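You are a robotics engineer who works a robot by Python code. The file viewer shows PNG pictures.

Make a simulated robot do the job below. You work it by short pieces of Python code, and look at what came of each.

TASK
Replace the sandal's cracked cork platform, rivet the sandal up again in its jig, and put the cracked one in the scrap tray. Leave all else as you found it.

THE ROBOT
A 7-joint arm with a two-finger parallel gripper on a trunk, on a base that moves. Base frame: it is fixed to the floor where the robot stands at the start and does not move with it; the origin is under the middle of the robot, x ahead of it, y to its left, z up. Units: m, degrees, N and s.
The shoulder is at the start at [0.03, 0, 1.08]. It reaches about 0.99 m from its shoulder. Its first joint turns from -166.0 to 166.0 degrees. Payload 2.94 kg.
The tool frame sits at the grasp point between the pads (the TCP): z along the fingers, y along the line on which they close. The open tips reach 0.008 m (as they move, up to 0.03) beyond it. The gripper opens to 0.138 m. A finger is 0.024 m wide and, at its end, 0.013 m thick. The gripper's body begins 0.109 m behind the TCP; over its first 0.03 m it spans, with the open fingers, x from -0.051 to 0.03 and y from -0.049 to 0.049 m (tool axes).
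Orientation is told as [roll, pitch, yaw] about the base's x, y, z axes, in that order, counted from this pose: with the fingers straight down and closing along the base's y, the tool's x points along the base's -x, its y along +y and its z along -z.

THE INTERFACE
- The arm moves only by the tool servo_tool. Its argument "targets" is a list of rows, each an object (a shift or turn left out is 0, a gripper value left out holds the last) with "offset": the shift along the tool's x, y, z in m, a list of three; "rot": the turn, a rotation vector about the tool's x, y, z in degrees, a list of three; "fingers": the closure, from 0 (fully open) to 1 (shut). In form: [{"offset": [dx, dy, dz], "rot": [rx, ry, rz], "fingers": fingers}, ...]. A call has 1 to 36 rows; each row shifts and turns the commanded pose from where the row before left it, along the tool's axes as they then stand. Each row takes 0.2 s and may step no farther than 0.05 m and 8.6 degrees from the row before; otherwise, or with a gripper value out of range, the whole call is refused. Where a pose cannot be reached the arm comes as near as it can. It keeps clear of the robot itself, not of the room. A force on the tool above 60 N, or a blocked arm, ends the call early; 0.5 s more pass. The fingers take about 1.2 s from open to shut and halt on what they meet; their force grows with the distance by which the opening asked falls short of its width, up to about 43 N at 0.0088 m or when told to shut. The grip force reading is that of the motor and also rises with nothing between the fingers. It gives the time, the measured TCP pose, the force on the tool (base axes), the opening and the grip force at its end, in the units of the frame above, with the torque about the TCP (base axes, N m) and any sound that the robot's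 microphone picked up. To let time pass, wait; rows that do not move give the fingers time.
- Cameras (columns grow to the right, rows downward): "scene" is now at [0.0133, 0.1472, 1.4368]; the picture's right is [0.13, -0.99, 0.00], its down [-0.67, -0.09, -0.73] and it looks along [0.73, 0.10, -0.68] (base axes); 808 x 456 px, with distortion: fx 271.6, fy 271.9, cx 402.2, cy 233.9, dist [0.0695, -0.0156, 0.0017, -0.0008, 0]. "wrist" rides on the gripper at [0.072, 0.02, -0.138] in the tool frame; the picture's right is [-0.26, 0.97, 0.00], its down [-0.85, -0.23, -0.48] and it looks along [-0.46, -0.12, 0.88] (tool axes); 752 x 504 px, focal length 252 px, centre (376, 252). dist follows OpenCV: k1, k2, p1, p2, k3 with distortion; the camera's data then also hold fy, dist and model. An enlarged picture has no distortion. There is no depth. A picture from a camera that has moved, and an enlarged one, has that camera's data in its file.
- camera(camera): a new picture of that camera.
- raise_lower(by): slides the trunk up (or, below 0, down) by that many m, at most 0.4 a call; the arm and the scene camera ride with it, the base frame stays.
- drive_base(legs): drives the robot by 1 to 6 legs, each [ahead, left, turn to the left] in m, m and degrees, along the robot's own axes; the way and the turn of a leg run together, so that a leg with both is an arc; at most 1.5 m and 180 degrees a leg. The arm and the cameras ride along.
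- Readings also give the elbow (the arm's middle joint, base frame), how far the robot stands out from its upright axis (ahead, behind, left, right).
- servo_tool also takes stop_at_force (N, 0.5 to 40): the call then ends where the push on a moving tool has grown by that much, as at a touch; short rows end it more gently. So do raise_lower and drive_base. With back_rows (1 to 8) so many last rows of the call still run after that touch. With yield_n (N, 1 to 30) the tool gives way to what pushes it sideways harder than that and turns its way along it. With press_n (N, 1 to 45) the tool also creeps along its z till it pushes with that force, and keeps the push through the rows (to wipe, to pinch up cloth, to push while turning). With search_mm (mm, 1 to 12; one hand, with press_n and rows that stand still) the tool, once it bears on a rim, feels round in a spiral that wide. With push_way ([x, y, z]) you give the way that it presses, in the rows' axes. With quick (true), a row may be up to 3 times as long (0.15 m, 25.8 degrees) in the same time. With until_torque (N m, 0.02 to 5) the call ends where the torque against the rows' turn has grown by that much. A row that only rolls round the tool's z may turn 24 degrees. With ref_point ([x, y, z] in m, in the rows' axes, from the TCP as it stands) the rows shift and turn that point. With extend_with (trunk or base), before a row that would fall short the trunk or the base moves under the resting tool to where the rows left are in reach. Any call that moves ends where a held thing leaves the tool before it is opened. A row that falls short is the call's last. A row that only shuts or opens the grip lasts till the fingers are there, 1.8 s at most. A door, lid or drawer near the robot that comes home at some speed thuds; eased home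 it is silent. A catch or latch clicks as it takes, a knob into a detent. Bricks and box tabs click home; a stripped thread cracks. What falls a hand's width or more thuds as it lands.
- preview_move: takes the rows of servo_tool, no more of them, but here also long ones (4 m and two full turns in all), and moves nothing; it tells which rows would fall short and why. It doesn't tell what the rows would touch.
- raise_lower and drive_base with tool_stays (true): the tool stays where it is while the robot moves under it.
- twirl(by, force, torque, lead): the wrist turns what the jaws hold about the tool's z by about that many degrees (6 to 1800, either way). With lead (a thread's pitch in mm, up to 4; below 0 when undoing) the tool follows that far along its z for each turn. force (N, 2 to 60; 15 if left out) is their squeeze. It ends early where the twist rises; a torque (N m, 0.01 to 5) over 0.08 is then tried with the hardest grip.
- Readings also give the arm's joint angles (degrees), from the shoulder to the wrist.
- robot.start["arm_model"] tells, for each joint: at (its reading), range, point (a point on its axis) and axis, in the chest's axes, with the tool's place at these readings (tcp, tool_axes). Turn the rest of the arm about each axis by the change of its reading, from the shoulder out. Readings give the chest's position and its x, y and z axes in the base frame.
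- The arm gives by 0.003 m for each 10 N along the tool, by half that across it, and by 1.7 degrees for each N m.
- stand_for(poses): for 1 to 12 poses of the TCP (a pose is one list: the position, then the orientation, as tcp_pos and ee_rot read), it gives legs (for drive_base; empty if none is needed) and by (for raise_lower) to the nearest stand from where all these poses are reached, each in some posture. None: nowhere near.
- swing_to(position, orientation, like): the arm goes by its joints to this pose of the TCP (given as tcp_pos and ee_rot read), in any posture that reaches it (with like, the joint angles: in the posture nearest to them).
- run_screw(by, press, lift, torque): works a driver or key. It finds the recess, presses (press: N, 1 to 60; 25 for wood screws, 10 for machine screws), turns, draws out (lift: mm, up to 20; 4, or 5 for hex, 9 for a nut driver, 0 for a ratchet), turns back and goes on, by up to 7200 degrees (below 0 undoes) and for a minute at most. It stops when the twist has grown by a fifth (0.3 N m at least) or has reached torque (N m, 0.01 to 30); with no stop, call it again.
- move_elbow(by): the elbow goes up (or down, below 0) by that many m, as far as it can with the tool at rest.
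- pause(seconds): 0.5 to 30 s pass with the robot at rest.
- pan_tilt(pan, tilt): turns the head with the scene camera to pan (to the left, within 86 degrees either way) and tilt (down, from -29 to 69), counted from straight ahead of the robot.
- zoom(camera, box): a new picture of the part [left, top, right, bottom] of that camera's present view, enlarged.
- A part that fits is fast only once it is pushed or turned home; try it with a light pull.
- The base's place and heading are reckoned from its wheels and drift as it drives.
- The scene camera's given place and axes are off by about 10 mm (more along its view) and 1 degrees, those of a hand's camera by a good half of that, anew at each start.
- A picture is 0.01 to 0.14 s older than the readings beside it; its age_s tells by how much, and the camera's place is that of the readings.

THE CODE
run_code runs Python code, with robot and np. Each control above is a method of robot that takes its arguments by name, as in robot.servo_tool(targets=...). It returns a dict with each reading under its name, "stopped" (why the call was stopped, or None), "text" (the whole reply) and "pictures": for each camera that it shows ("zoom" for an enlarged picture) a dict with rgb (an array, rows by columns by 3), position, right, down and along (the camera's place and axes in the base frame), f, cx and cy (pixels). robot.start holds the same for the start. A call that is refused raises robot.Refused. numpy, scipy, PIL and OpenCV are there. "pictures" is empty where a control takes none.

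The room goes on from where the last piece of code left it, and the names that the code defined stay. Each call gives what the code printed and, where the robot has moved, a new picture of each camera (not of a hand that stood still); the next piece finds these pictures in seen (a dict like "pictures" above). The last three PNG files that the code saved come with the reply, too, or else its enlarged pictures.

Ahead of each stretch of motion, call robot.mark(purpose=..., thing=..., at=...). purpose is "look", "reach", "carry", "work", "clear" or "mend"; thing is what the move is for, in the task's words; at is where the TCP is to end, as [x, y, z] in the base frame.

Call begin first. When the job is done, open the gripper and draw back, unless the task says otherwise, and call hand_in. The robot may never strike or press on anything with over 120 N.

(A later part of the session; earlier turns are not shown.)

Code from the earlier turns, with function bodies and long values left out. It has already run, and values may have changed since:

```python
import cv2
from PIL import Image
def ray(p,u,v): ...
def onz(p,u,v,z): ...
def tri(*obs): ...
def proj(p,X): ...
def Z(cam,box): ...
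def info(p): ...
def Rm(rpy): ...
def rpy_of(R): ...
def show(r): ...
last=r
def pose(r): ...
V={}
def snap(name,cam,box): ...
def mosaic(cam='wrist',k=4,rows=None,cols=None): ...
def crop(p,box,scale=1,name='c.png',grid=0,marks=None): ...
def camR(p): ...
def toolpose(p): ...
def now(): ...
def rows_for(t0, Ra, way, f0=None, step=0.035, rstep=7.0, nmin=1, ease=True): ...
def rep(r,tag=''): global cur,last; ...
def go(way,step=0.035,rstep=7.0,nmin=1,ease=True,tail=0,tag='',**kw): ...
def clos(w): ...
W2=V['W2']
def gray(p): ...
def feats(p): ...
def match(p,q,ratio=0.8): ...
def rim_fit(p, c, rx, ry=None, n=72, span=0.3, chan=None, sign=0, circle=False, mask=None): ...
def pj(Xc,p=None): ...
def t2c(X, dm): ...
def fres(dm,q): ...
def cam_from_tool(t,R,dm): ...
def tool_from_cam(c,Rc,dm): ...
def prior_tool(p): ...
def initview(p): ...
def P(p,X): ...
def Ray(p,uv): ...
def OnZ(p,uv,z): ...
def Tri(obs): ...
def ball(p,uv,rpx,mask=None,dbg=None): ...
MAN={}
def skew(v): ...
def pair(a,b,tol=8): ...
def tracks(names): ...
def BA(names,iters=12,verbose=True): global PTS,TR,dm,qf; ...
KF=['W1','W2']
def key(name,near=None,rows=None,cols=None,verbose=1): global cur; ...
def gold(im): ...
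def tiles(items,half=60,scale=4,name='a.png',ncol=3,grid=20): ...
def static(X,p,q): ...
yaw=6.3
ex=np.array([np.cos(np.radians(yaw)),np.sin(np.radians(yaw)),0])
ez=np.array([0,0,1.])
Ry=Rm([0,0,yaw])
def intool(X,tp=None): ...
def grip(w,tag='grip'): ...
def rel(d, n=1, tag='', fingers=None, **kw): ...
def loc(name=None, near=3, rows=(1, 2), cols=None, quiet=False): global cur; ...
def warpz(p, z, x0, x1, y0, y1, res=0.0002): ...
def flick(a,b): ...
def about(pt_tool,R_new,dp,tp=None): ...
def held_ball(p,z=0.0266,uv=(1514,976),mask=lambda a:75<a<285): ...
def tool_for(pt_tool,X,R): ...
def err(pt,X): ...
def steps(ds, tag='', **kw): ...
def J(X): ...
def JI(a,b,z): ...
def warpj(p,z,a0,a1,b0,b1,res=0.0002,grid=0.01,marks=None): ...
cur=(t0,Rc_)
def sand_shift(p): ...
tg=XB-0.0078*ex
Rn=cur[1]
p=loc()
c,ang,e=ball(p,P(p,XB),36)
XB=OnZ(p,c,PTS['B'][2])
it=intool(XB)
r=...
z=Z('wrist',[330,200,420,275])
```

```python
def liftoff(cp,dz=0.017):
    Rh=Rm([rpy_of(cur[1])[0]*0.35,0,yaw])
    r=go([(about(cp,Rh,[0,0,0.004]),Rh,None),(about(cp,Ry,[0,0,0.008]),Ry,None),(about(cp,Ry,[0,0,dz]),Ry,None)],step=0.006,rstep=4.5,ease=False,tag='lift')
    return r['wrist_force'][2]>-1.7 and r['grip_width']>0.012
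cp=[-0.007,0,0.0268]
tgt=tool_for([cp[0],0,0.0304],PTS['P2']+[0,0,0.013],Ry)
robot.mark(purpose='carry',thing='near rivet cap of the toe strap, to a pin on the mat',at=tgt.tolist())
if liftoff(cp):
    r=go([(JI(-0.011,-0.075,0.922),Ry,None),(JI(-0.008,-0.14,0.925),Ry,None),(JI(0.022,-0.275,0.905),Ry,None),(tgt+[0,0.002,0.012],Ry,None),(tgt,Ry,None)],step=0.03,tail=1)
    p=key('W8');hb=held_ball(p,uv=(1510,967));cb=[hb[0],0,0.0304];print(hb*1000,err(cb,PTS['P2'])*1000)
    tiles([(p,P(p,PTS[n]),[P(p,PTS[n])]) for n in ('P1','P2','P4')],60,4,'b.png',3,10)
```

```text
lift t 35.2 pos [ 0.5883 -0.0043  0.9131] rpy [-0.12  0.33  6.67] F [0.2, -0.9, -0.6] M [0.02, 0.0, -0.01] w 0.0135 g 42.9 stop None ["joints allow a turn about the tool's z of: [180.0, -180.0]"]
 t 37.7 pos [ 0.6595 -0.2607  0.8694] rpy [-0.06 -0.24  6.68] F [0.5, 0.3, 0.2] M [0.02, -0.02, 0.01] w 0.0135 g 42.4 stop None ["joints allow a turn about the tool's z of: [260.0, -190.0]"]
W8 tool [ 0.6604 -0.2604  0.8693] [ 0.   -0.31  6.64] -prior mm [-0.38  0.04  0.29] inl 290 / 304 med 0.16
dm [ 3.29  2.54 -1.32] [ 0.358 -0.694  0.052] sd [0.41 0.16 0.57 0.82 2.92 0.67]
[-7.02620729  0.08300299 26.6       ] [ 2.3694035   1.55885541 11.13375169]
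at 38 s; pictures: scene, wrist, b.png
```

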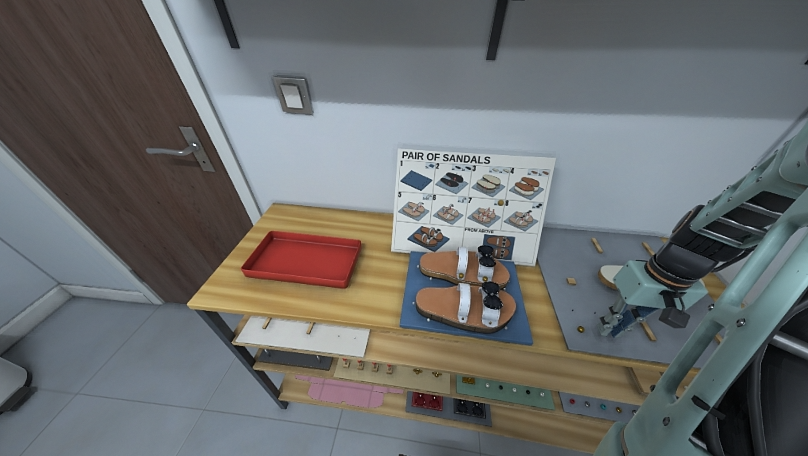

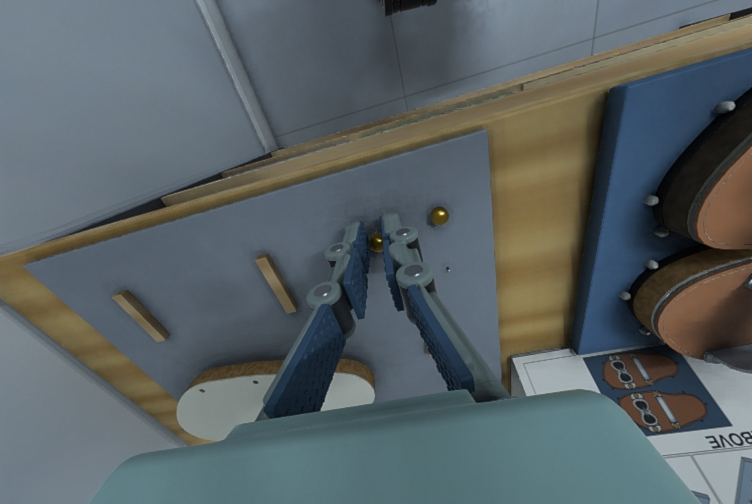

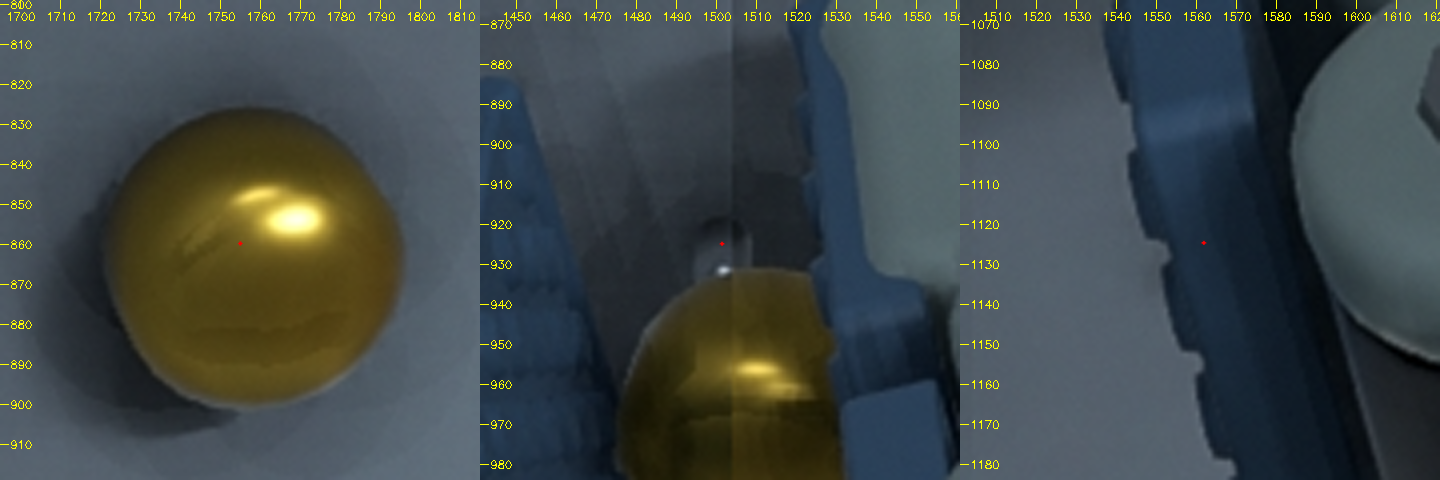

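```python
print(last['joint angles'],last['chest position'])
r=robot.pause(seconds=0.6);rep(r,'pause');print(last['joint angles'],last['chest position'])
p=loc(rows=(1,2,3));print(err(cb,PTS['P2'])*1000)
crop(p,[1300,780,1750,1130],1.5,'a.png',50)
```

```text
[29.7, 27.7, -5.9, 111.3, 4.4, 41.0, -38.7] [0.2323, -0.0488, 1.0789]
pause t 38.3 pos [ 0.6594 -0.2605  0.8697] rpy [-0.09 -0.23  6.68] F [0.8, 0.3, 0.2] M [-0.03, 0.0, 0.01] w 0.0135 g 42.4 stop None ['mean force: [0.1, 0.18, 0.16]']
[29.6, 27.7, -5.9, 111.4, 4.4, 41.0, -38.6] [0.2322, -0.0488, 1.0789]
loc [ 0.6601 -0.2601  0.8697] [-0.06 -0.32  6.63] -prior [-0.5  0.1  0.3] inl 135 / 169 med 0.31
[ 2.07031936  1.83444185 11.53139177]
at 38 s; pictures: scene, wrist, a.png
```

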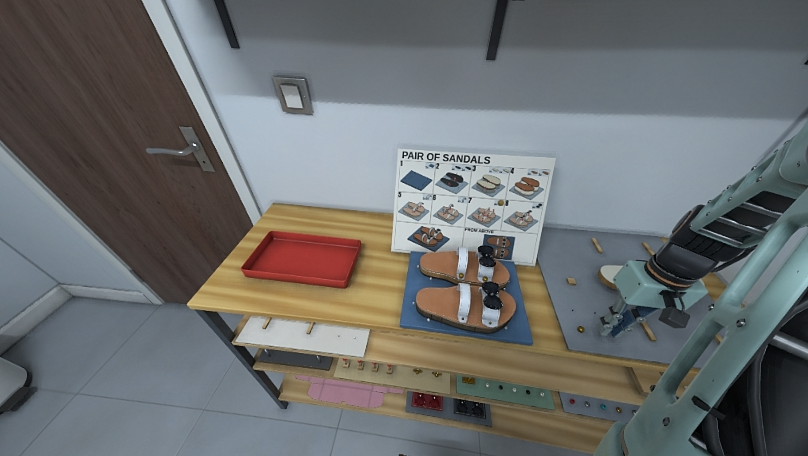

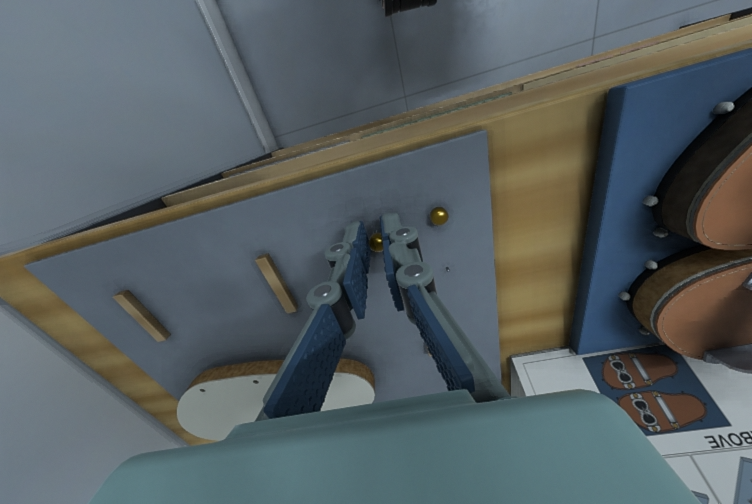

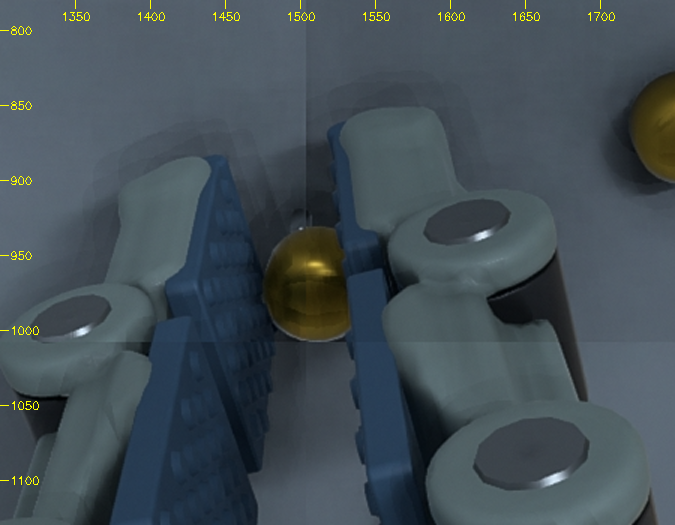

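```python
def align(pt,X,h,gain=0.85,rows=(1,2,3),tol=0.0009,maxit=2):
    # bring tool point pt over X, to height h above it
    for k in range(maxit):
        e0=err(pt,X)
        if k and np.hypot(*e0[:2])<tol: break
        steps([[-e0[0]*gain,-e0[1]*gain,h-e0[2]],[0,0,0]],tag='align');p=loc(rows=rows);print(' err',np.round(err(pt,X)*1000,2));gain=0.7
    return p
def park(pt,X):
    p=align(pt,X,0.0075,tol=0.0012);e0=err(pt,X)
    n=4;r=steps([[-e0[0]*0.6,-e0[1]*0.6,-0.001]]+[[0,0,-(e0[2]-0.001)/n]]*n,stop_at_force=3,tag='seat')
    p=loc(rows=(1,2,3));e0=err(pt,X);print(' err',np.round(e0*1000,2));return p,e0
p,e0=park(cb,PTS['P2']);print(held_ball(p,uv=(1510,967))*1000)
crop(p,[1300,780,1750,1130],1.5,'a.png',50)
```

```text
align t 38.9 pos [ 0.6572 -0.2631  0.8655] rpy [-0.08 -0.32  6.6 ] F [-0.1, 0.7, 0.6] M [0.0, 0.01, 0.03] w 0.0135 g 42.2 stop None ["joints allow a turn about the tool's z of: [260.0, -190.0]"]
loc [ 0.6575 -0.2629  0.8655] [ 0.01 -0.34  6.59] -prior [-0.5  0.4 -0.1] inl 106 / 130 med 0.38
 err [-0.53 -0.92  7.35]
seat t 40.3 pos [ 0.6588 -0.2627  0.8593] rpy [-0.01 -0.36  6.64] F [0.8, 0.5, 0.5] M [0.0, 0.04, -0.02] w 0.0135 g 42.6 stop None ["joints allow a turn about the tool's z of: [260.0, -190.0]"]
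loc [ 0.6588 -0.263   0.8584] [-0.02 -0.31  6.64] -prior [-0.4 -0.4 -0.8] inl 109 / 162 med 0.5
 err [ 0.71 -0.98  0.28]
[-6.99424233  0.149885   26.6       ]
at 40 s; pictures: scene, wrist, a.png
```

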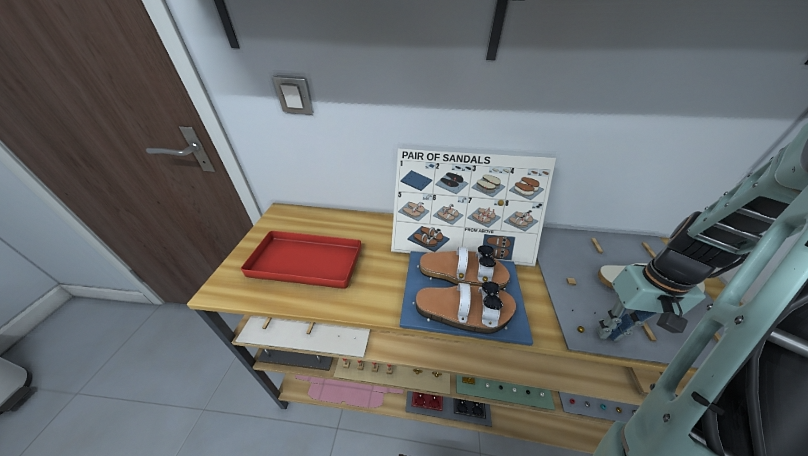

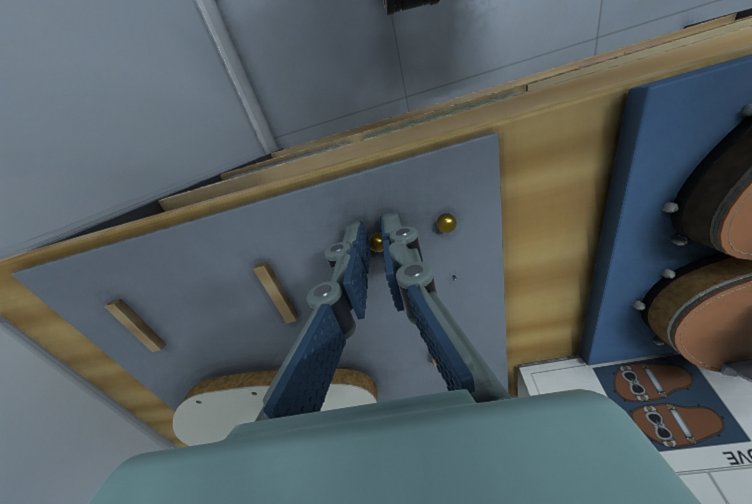

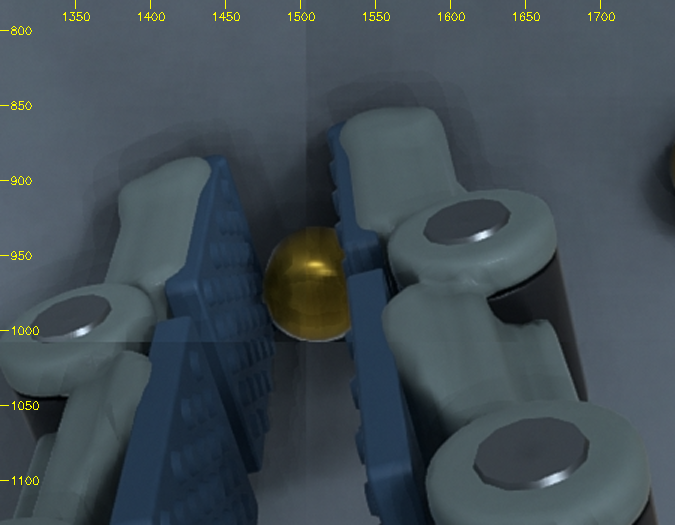

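```python
gs=[OnZ(W2,uv,0.858) for uv in [(454,1462),(330,1485),(606,1586),(496,1610)]];print(np.round(gs,4))
vs=['W1','W2','W3','W7','W8']
tiles([(V[a],P(V[a],x),[P(V[a],x)]) for x in gs for a in vs],32,4,'a.png',5,10)
```

```text
[[ 0.7928 -0.3928  0.858 ]
 [ 0.7985 -0.4513  0.858 ]
 [ 0.8776 -0.3812  0.858 ]
 [ 0.8871 -0.4398  0.858 ]]
at 40 s; pictures: a.png
```

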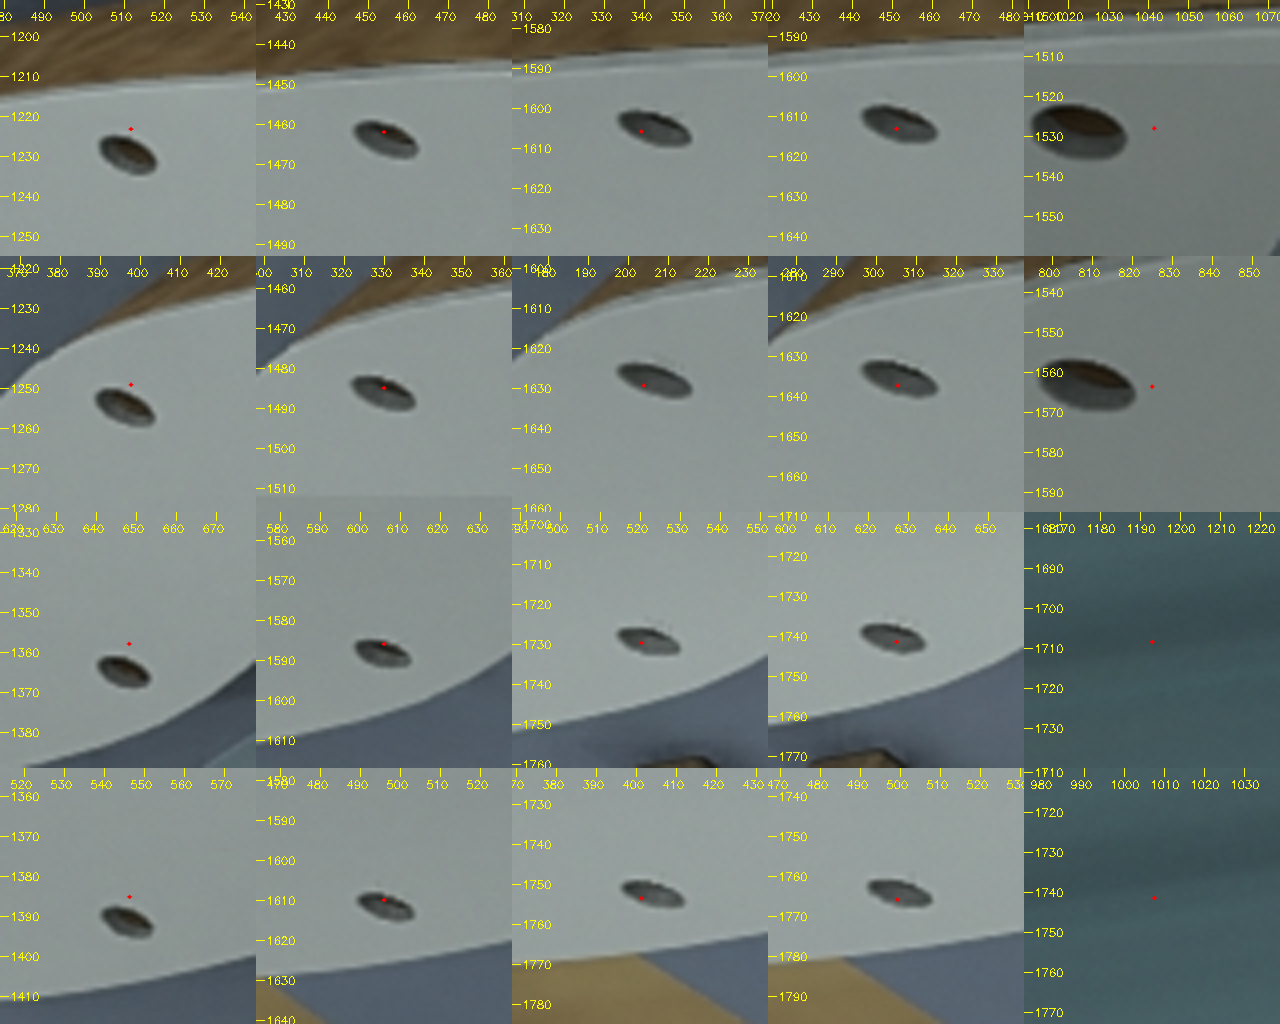

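```python
def blob(p,uv,half=20,dark=True,frac=0.75):
    x0,y0=int(uv[0])-half,int(uv[1])-half;g=gray(p)[y0:y0+2*half,x0:x0+2*half].astype(np.float32)
    if g.shape!=(2*half,2*half): return None
    bg=np.median(g);m=(g<bg*frac).astype(np.uint8);n,lab,st,ce=cv2.connectedComponentsWithStats(m)
    best=None
    for k in range(1,n):
        x,y,w,h,a=st[k]
        if a<25 or x==0 or y==0 or x+w==2*half or y+h==2*half: continue
        d=np.hypot(ce[k][0]-half,ce[k][1]-half)
        if best is None or d<best[0]: best=(d,ce[k]+[x0+.5,y0+.5],a)
    return None if best is None else best[1]
for n,x in zip(('SA','SB','SC','SD'),gs):
    o={a:blob(V[a],P(V[a],x),frac=0.82) for a in ('W1','W2','W3','W7')};X,e=Tri([(V[a],u) for a,u in o.items() if u is not None])
    o={a:blob(V[a],P(V[a],X),frac=0.82) for a in KF};o={a:u for a,u in o.items() if u is not None and np.linalg.norm(u-P(V[a],X))<6}
    MAN[n]=o
BA(KF,verbose=1)
for n in ('SA','SB','SC','SD'): print(n,np.round(PTS[n],4),np.round(J(PTS[n])*1000,1),{a:round(float(np.linalg.norm(P(V[a],PTS[n])-u)),1) for a,u in MAN[n].items()})
u=PTS['SC']-PTS['SA']+PTS['SD']-PTS['SB'];u[2]=0;u/=np.linalg.norm(u);v=np.cross(ez,u);print('spare yaw',np.degrees(np.arctan2(u[1],u[0])))
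for n in ('SA','SB','SC','SD'): print(n,np.round(np.array([(PTS[n]-PTS['SA'])@u,(PTS[n]-PTS['SA'])@v])*1000,2))
print({n:np.round(J(PTS[n])*1000,1) for n in ('A','B','E','P1','P2','P3','P4')})
```

```text
W8 tool [ 0.6604 -0.2604  0.8693] [ 0.   -0.31  6.64] -prior mm [-0.37  0.05  0.3 ] inl 291 / 306 med 0.16
dm [ 3.29  2.55 -1.32] [ 0.358 -0.692  0.052] sd [0.41 0.16 0.57 0.82 2.92 0.67]
SA [ 0.7994 -0.4023  0.853 ] [ 156.7 -477.5  853. ] {'W1': 0.0, 'W2': 0.1, 'W3': 0.1, 'W4': 0.2, 'W5': 0.1, 'W6': 0.0, 'W7': 0.1, 'W8': 0.1}
SB [ 0.8048 -0.462   0.8531] [ 155.5 -537.4  853.1] {'W1': 0.1, 'W2': 0.2, 'W3': 0.2, 'W4': 0.1, 'W5': 0.2, 'W6': 0.3, 'W7': 0.1, 'W8': 0.0}
SC [ 0.8867 -0.3914  0.8529] [ 244.6 -476.3  852.9] {'W1': 0.2, 'W2': 0.1, 'W3': 0.2, 'W4': 0.2, 'W7': 0.2}
SD [ 0.896  -0.4507  0.8529] [ 247.4 -536.2  852.9] {'W1': 0.1, 'W2': 0.1, 'W3': 0.1, 'W4': 0.1, 'W5': 0.1, 'W7': 0.3}
spare yaw 7.080679491328912
SA [0. 0.]
SB [ -2.   -59.85]
SC [8.795e+01 4.000e-02]
SD [ 89.9  -59.89]
{'A': array([-1.000e-01,  1.000e-01,  8.706e+02]), 'B': array([ -1.9, -60. , 870.4]), 'E': array([1.209e+02, 5.000e-01, 8.703e+02]), 'P1': array([  38. , -272.5,  827.8]), 'P2': array([  38.7, -322.5,  827.8]), 'P3': array([  88.3, -272.3,  827.4]), 'P4': array([  88.8, -322.1,  827.6])}
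at 40 s; pictures: none, as the robot has not moved
```

```python
def leave_pin(pre,via,w=0.026,wend=None):
    global cur
    t0=cur[0].copy();Rc_=cur[1]
    robot.mark(purpose='clear',thing='rivet cap parked on its pin',at=(t0+[0,0,0.02]).tolist())
    grip(w,'open');cur=(t0,Rc_);return t0
pre=JI(0.0985,-0.0603,0.916)
t0=leave_pin(None,None)
robot.mark(purpose='reach',thing='far rivet cap of the toe strap',at=pre.tolist())
r=go([(t0+[0,0,0.025],Ry,None),(JI(0.05,-0.27,0.93),Ry,None),(JI(0.09,-0.14,0.96),Ry,None),(JI(0.0985,-0.07,0.955),Ry,None),(pre+[0,0,0.015],Ry,None),(pre,Ry,None)],step=0.03,tail=1)
p=key('W9');print('off target',(cur[0]-pre)*1000,J(cur[0])*1000)
crop(p,[1200,450,2000,1250],1.4,'a.png',50,marks=[P(p,JI(a,b,0.8704)) for a,b in [(-.0006,-.0003),(-.0026,-.0603),(.0874,-.0001),(.0894,-.0602)]])
```

```text
open t 40.9 pos [ 0.6586 -0.2631  0.8603] rpy [-0.05 -0.29  6.15] F [0.5, -0.4, -0.3] M [0.02, 0.04, 0.0] w 0.026 g 0.3 stop None ['mean force: [-0.1, 0.1, 0.29]', "joints allow a turn about the tool's z of: [260.0, -190.0]"]
 t 43.9 pos [0.6958 0.0075 0.9153] rpy [-0.05 -0.25  6.23] F [0.2, 0.1, -0.3] M [-0.01, -0.01, 0.02] w 0.026 g 0.4 stop None ["joints allow a turn about the tool's z of: [220.0, -220.0]"]
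W9 tool [0.6961 0.0068 0.9167] [-0.03 -0.27  6.15] -prior mm [-0.11 -0.4   0.16] inl 196 / 213 med 0.19
dm [ 3.25  2.55 -1.35] [ 0.361 -0.675  0.053] sd [0.39 0.16 0.56 0.81 2.75 0.66]
off target [0.3556802  0.78002412 0.72677992] [ 98.93912764 -59.5637168  916.72677992]
at 44 s; pictures: scene, wrist, a.png
```

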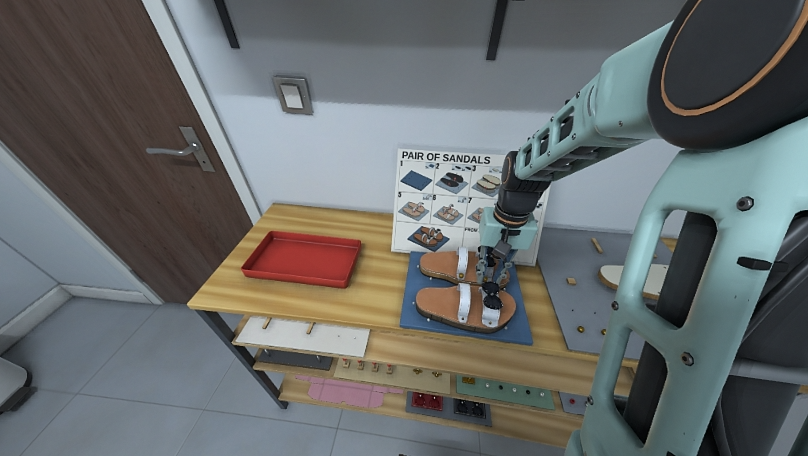

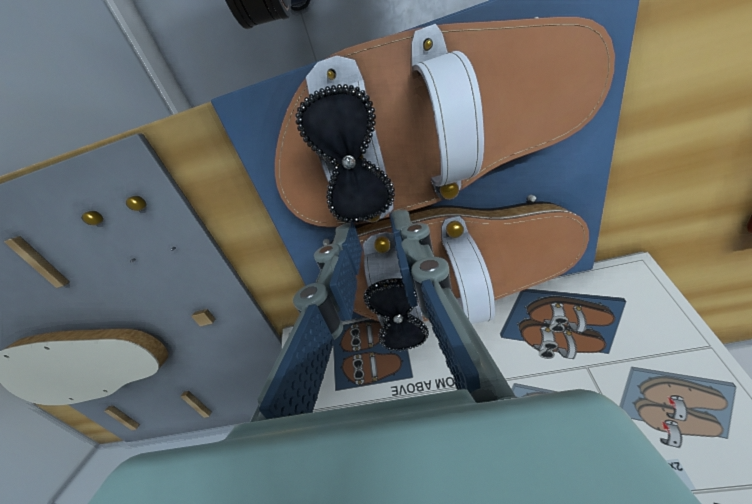

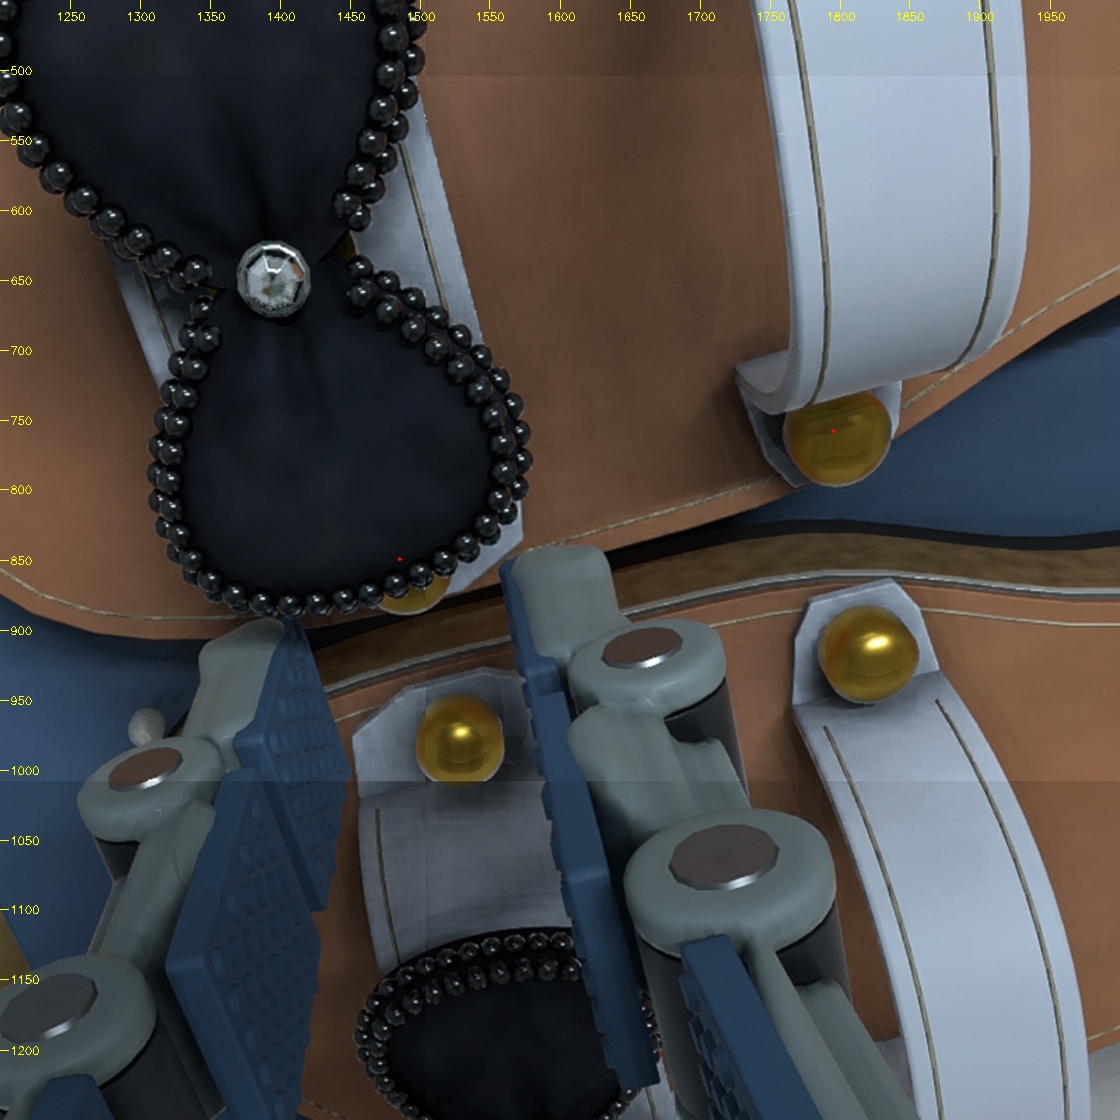

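```python
W9=p;zc=PTS['A'][2];dbg=[]
c,ang,e=ball(p,(1798,760),37,mask=lambda a:a<200 or a>330,dbg=dbg);XC=OnZ(p,c,zc);print('C',J(XC)*1000,ang*np.linalg.norm(XC-p['c'])*2)
c,ang,e=ball(p,(1820,917),35,dbg=dbg);print('E',J(OnZ(p,c,PTS['E'][2]))*1000,J(PTS['E'])*1000);MAN['E']['W9']=c
c,ang,e=ball(p,(1528,979),32,dbg=dbg);print('F',J(OnZ(p,c,PTS['E'][2]))*1000);MAN['F']['W9']=c
Image.fromarray(np.hstack(dbg)).save('b.png')
tiles([(q,P(q,JI(a,b,0.869)),[P(q,JI(a,b,z)) for z in (0.8668,0.873)]) for q,a,b in [(W9,-.0006,-.0003),(W9,-.0026,-.0603),(V['W7'],-.0006,-.0003),(W9,.0894,-.0602)]],45,4,'a.png',4,10)
```

```text
C [8.78622491e+01 4.08639389e-01 8.70505856e+02] 0.013004230189088382
E [1.20982436e+02 5.13921368e-01 8.70114247e+02] [1.20982791e+02 5.28469484e-01 8.70114247e+02]
F [119.12221725 -59.40322425 870.11424744]
at 44 s; pictures: b.png, a.png
```

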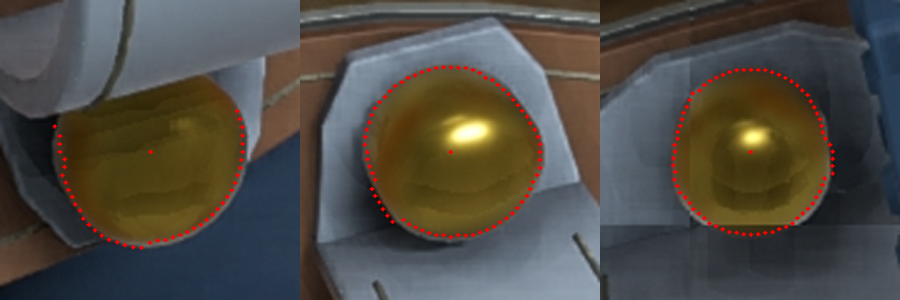

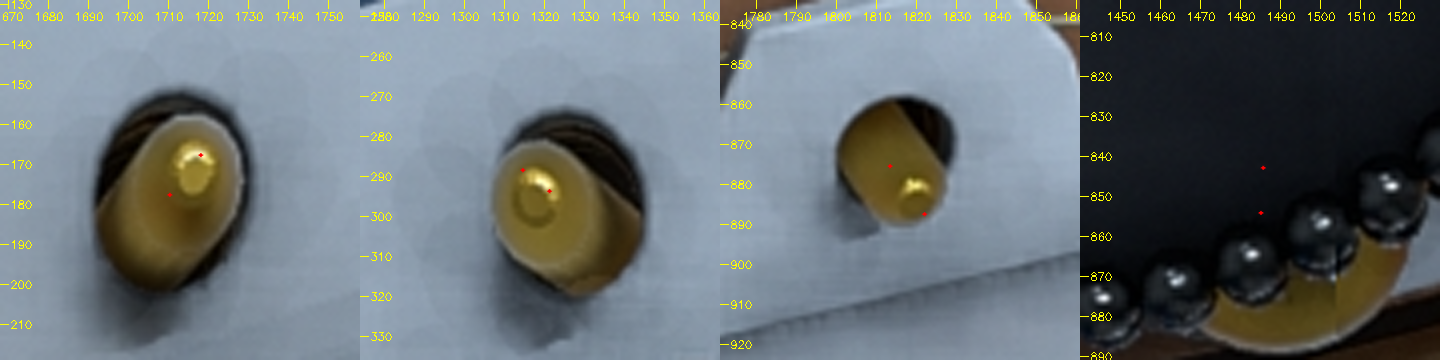

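```python
X,e=Tri([(W9,(1716.3,171.5)),(V['W7'],(1818.7,883.5))]);print('post A tip',J(X)*1000,e);ztip=X[2]
print('post B tip',J(OnZ(W9,(1317.5,295.5),ztip))*1000)
XD=JI(0.090,-0.0597,zc)
tg=XD+0.0072*ex;tg[2]=zc+0.0258;Rn=cur[1]
r=go([([*tg[:2],tg[2]+0.011],Rn,clos(0.02)),(tg,Rn,clos(0.02))],step=0.005,ease=False,stop_at_force=3)
p=loc();print(intool(XD)*1000)
crop(p,[1300,700,1950,1130],2,'a.png',50,marks=[P(p,XD),P(p,XC),P(p,PTS['E'])])
```

```text
post A tip [-5.48748438e-01 -2.72395045e-01  8.70799406e+02] [0.70167942 0.50494744]
post B tip [ -2.00132429 -60.46811092 870.79940599]
 t 45.3 pos [0.6948 0.005  0.8959] rpy [-0.05  0.25  6.16] F [0.4, 0.0, -0.8] M [0.01, -0.01, -0.01] w 0.02 g 0.0 stop None ["joints allow a turn about the tool's z of: [220.0, -220.0]"]
loc [0.6953 0.0052 0.8963] [-0.07  0.29  6.16] -prior [-0.7 -0.2 -0.2] inl 67 / 90 med 0.4
[ 7.75373058  1.40795575 25.79036636]
at 45 s; pictures: scene, wrist, a.png
```

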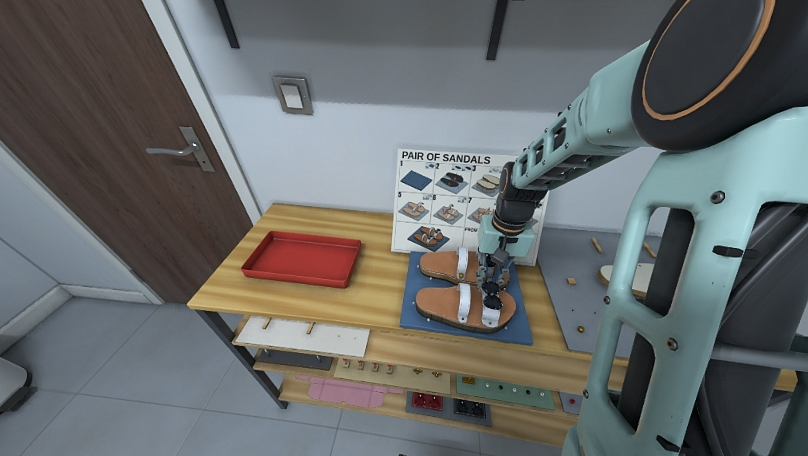

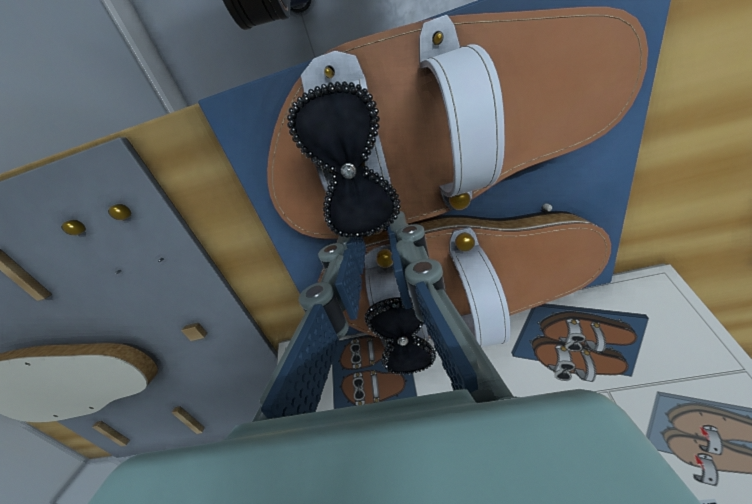

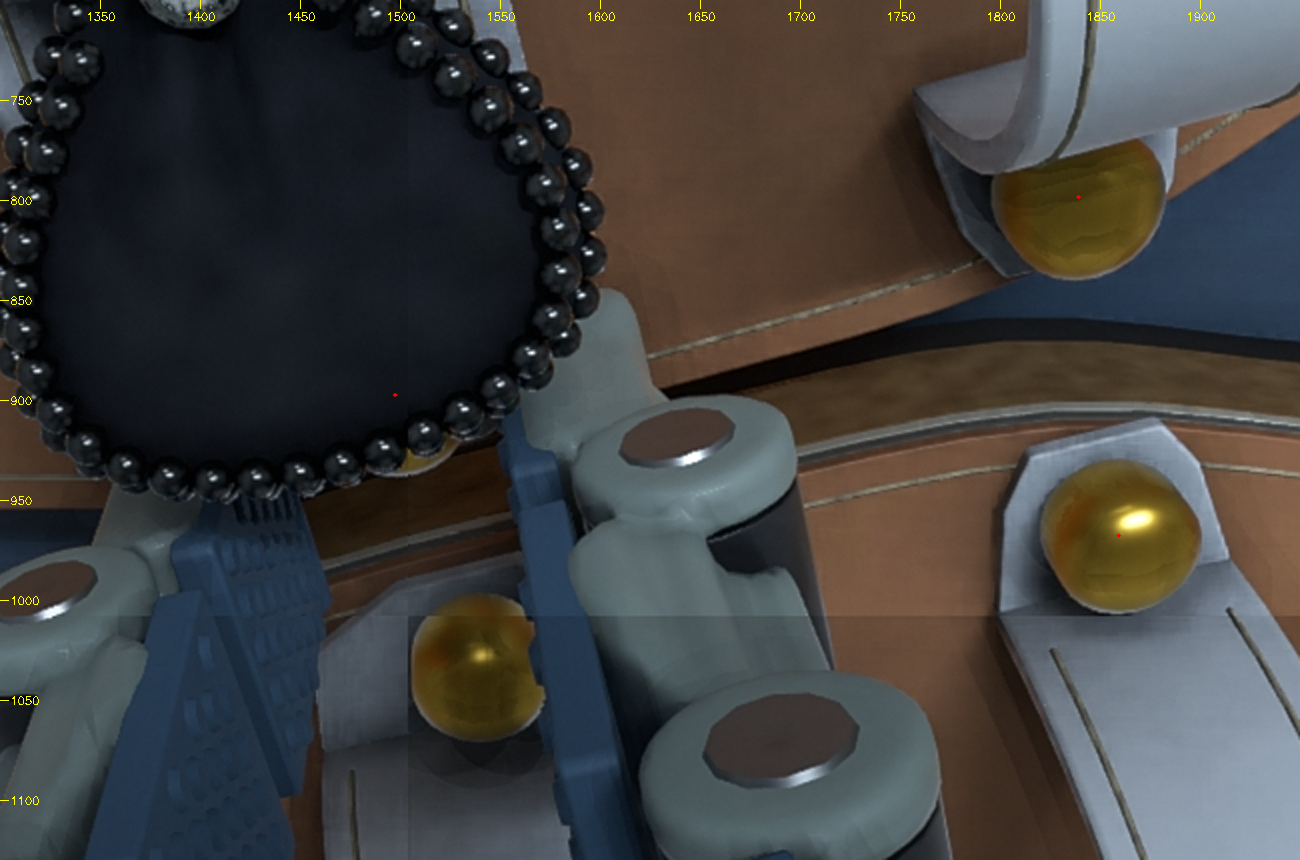

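```python
def grip_pry(it,what):
    r=robot.servo_tool(targets=[{'offset':[0,float(it[1])*0.8,0],'fingers':clos(0.003)},{'fingers':clos(0.003)}]);rep(r,'grip')
    if not 0.0122<r['grip_width']<0.0142: return False
    robot.mark(purpose='work',thing='lever off the '+what,at=(cur[0]+[0,0.005,0.001]).tolist())
    for n in (6,2):
        r=robot.servo_tool(targets=[{'rot':[1.75,0,0]} for _ in range(n)],ref_point=[float(it[0]),0.012,0.027],press_n=6);rep(r,'pry')
        if 'pop' in r['text']: return True
    return False
it=intool(XD);ok=grip_pry(it,'far rivet cap of the toe strap');print(ok)
z=Z('wrist',[300,170,480,275]);Image.fromarray(z['rgb']).save('a.png')
```

```text
grip t 46.0 pos [0.6947 0.0058 0.8975] rpy [ 0.01 -0.26  6.18] F [0.8, 0.8, 0.4] M [-0.04, 0.03, 0.02] w 0.0132 g 41.2 stop None ["joints allow a turn about the tool's z of: [220.0, -220.0]"]
pry t 47.6 pos [0.6947 0.0102 0.8969] rpy [-9.97 -0.06  5.94] F [0.3, -2.0, 5.8] M [0.35, 0.09, -0.01] w 0.0136 g 41.9 stop None ["joints allow a turn about the tool's z of: [220.0, -230.0]"]
pry t 48.3 pos [0.694  0.0115 0.8974] rpy [-13.83   0.12   5.86] F [-0.2, -0.1, 7.7] M [0.01, 0.05, 0.02] w 0.0136 g 41.9 stop None ["joints allow a turn about the tool's z of: [220.0, -230.0]", 'heard: pop']
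True
at 48 s; pictures: scene, wrist, a.png
```

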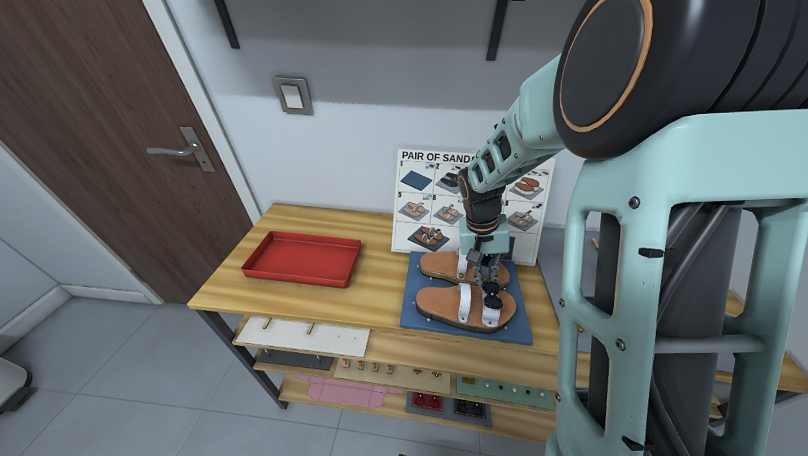

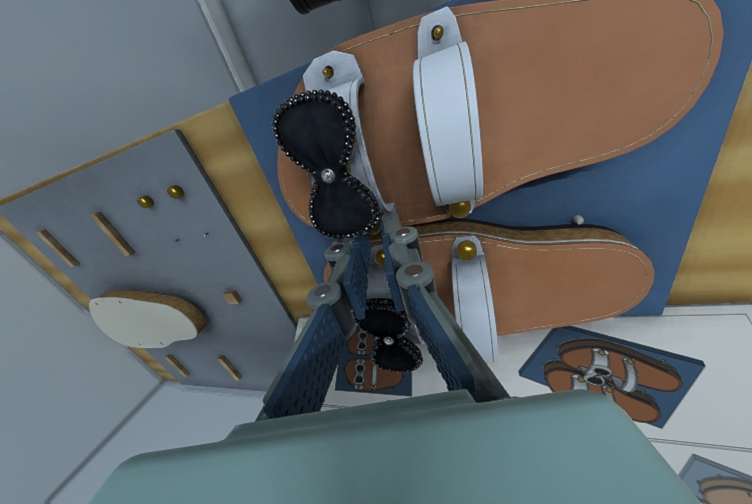

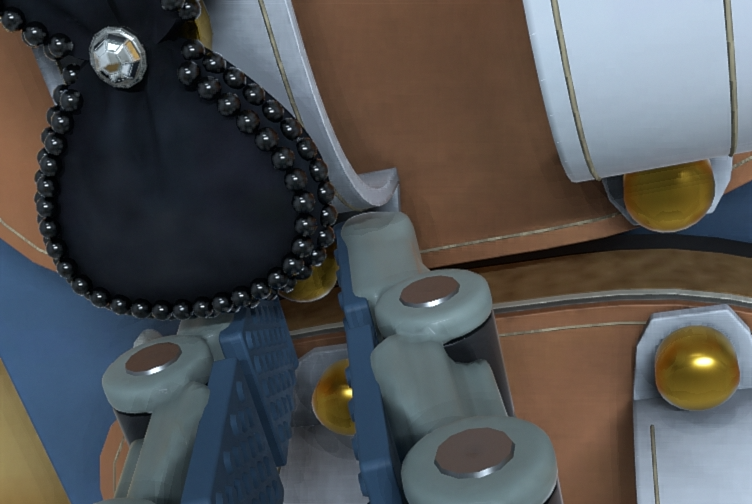

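```python
cp=[0.0073,0,0.0268]
tgt=tool_for([cp[0],0,0.0304],PTS['P4']+[0,0,0.0135],Ry)
robot.mark(purpose='carry',thing='far rivet cap of the toe strap, to a pin on the mat',at=tgt.tolist())
if liftoff(cp):
    r=go([(JI(0.101,-0.060,0.93),Ry,None),(JI(0.103,-0.066,0.955),Ry,None),(JI(0.102,-0.12,0.96),Ry,None),(JI(0.097,-0.27,0.915),Ry,None),(tgt+[0,0.002,0.012],Ry,None),(tgt,Ry,None)],step=0.03,tail=1)
    p=key('W10');hb=held_ball(p,uv=(1488,900));cb=[hb[0],0,0.0304];print(hb*1000,err(cb,PTS['P4'])*1000)
    crop(p,[1350,750,1850,1050],2.5,'a.png',50,marks=[P(p,PTS[n]) for n in ('P3','P4')]+[P(p,cur[0]+cur[1]@hb)])
```

```text
lift t 49.7 pos [0.6939 0.0073 0.9105] rpy [-0.03 -0.07  6.24] F [-0.4, -0.4, -0.6] M [0.01, 0.0, -0.02] w 0.0136 g 41.7 stop None ["joints allow a turn about the tool's z of: [220.0, -220.0]"]
 t 52.6 pos [ 0.7209 -0.2575  0.8719] rpy [-0.12 -0.1   6.21] F [0.0, 0.9, 0.0] M [0.0, 0.0, 0.0] w 0.0136 g 42.1 stop None ["joints allow a turn about the tool's z of: [250.0, -190.0]"]
W10 tool [ 0.7217 -0.2583  0.8722] [-0.12 -0.14  6.22] -prior mm [-0.34 -0.54  0.2 ] inl 311 / 325 med 0.1
dm [ 3.28  2.51 -1.34] [ 0.348 -0.688  0.043] sd [0.38 0.16 0.55 0.79 2.63 0.64]
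[ 7.61000166  0.34646977 26.6       ] [-0.76104393 -4.066523   14.30648961]
at 53 s; pictures: scene, wrist, a.png
```

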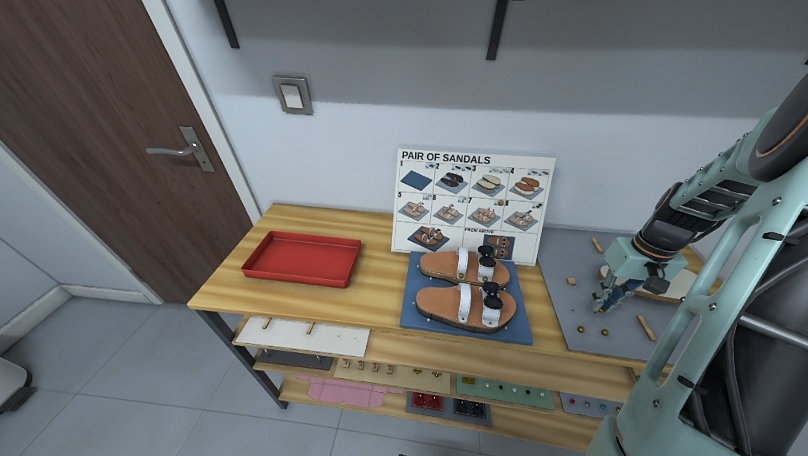

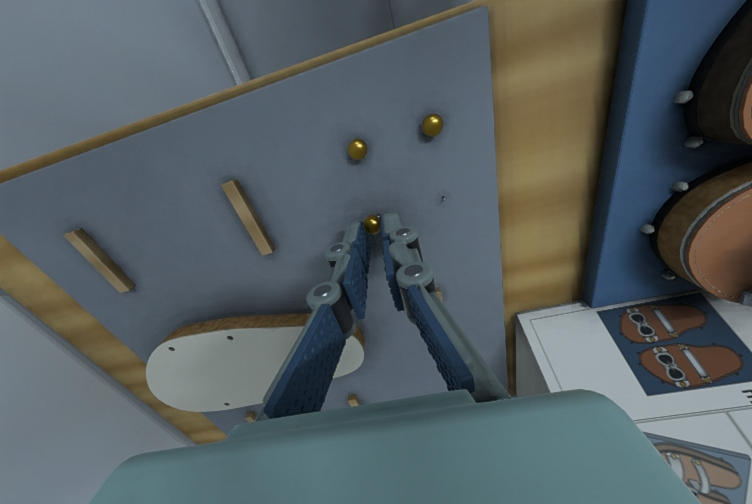

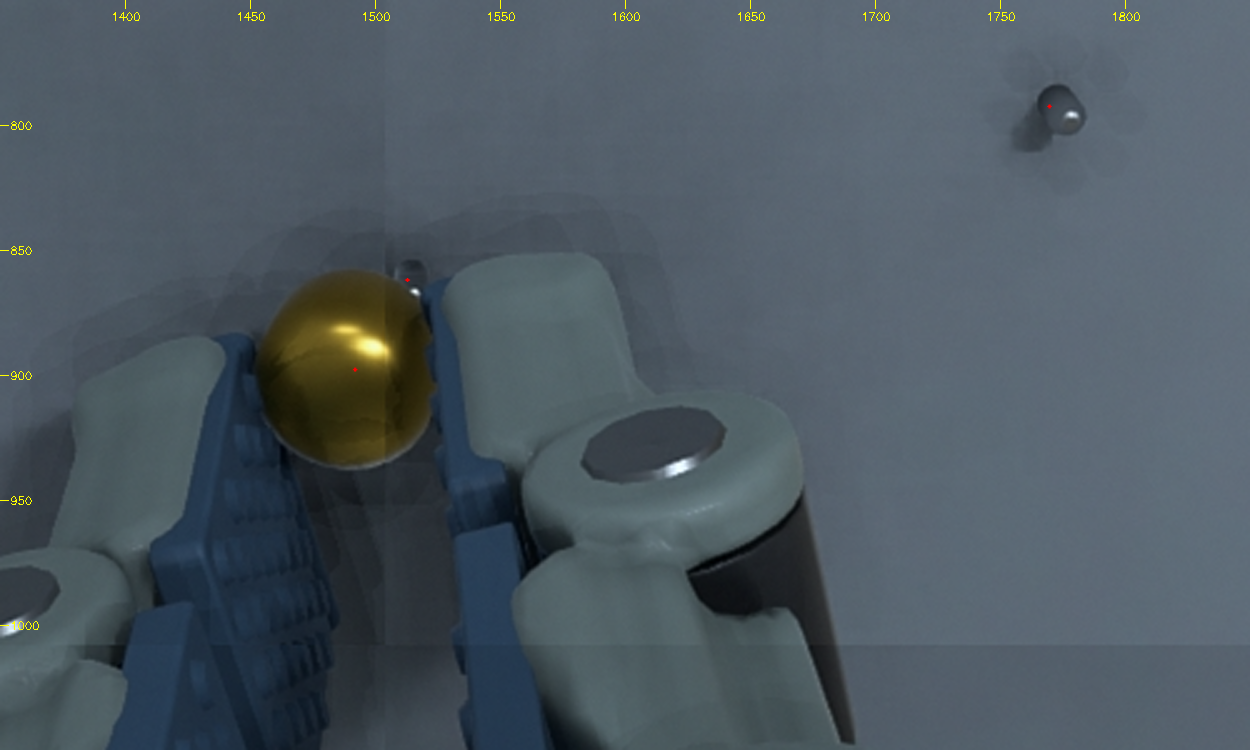

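```python
MAN['P3']['W10']=(1772,791);MAN['P4']['W10']=(1514.5,860.8);BA(KF,verbose=1);cur=V['W10']['tool']
print({n:np.round(J(PTS[n])*1000,1) for n in ('P1','P2','P3','P4')})
p,e0=park(cb,PTS['P4']);print(held_ball(p,uv=(1490,897))*1000)
crop(p,[1300,780,1750,1130],1.5,'a.png',50)
```

```text
W10 tool [ 0.7218 -0.2583  0.8722] [-0.12 -0.13  6.22] -prior mm [-0.32 -0.54  0.18] inl 314 / 327 med 0.1
dm [ 3.26  2.52 -1.36] [ 0.351 -0.676  0.045] sd [0.38 0.15 0.55 0.79 2.62 0.64]
{'P1': array([  38.1, -272.4,  827.8]), 'P2': array([  38.8, -322.3,  827.8]), 'P3': array([  88.1, -271.8,  827.6]), 'P4': array([  88.7, -321.6,  827.8])}
align t 53.2 pos [ 0.7219 -0.2544  0.8664] rpy [-0.09 -0.11  6.18] F [0.1, -0.5, -1.4] M [0.01, 0.02, 0.02] w 0.0136 g 42.3 stop None ["joints allow a turn about the tool's z of: [250.0, -190.0]"]
loc [ 0.7226 -0.2537  0.8661] [-0.11 -0.09  6.25] -prior [ 0.1  1.1 -0.3] inl 202 / 224 med 0.19
 err [0.33 0.23 7.91]
seat t 54.6 pos [ 0.724  -0.2515  0.8625] rpy [-0.03 -0.05  6.24] F [-0.7, -0.4, 0.0] M [-0.03, 0.0, -0.01] w 0.0136 g 41.9 stop stopped in row 4: the force on the tool changed by as much as was asked; the commanded pose now lies on the row's line, as far along as the tool got ["joints allow a turn about the tool's z of: [250.0, -190.0]", "stopped in row 4: the force on the tool changed by as much as was asked; the commanded pose now lies on the row's line, as far along as the tool got"]
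loc [ 0.7243 -0.252   0.8622] [-0.1  -0.11  6.24] -prior [-0.5 -0.5 -0. ] inl 212 / 233 med 0.19
 err [2.05 1.92 4.02]
[ 7.67372778  0.34427702 26.6       ]
at 55 s; pictures: scene, wrist, a.png
```

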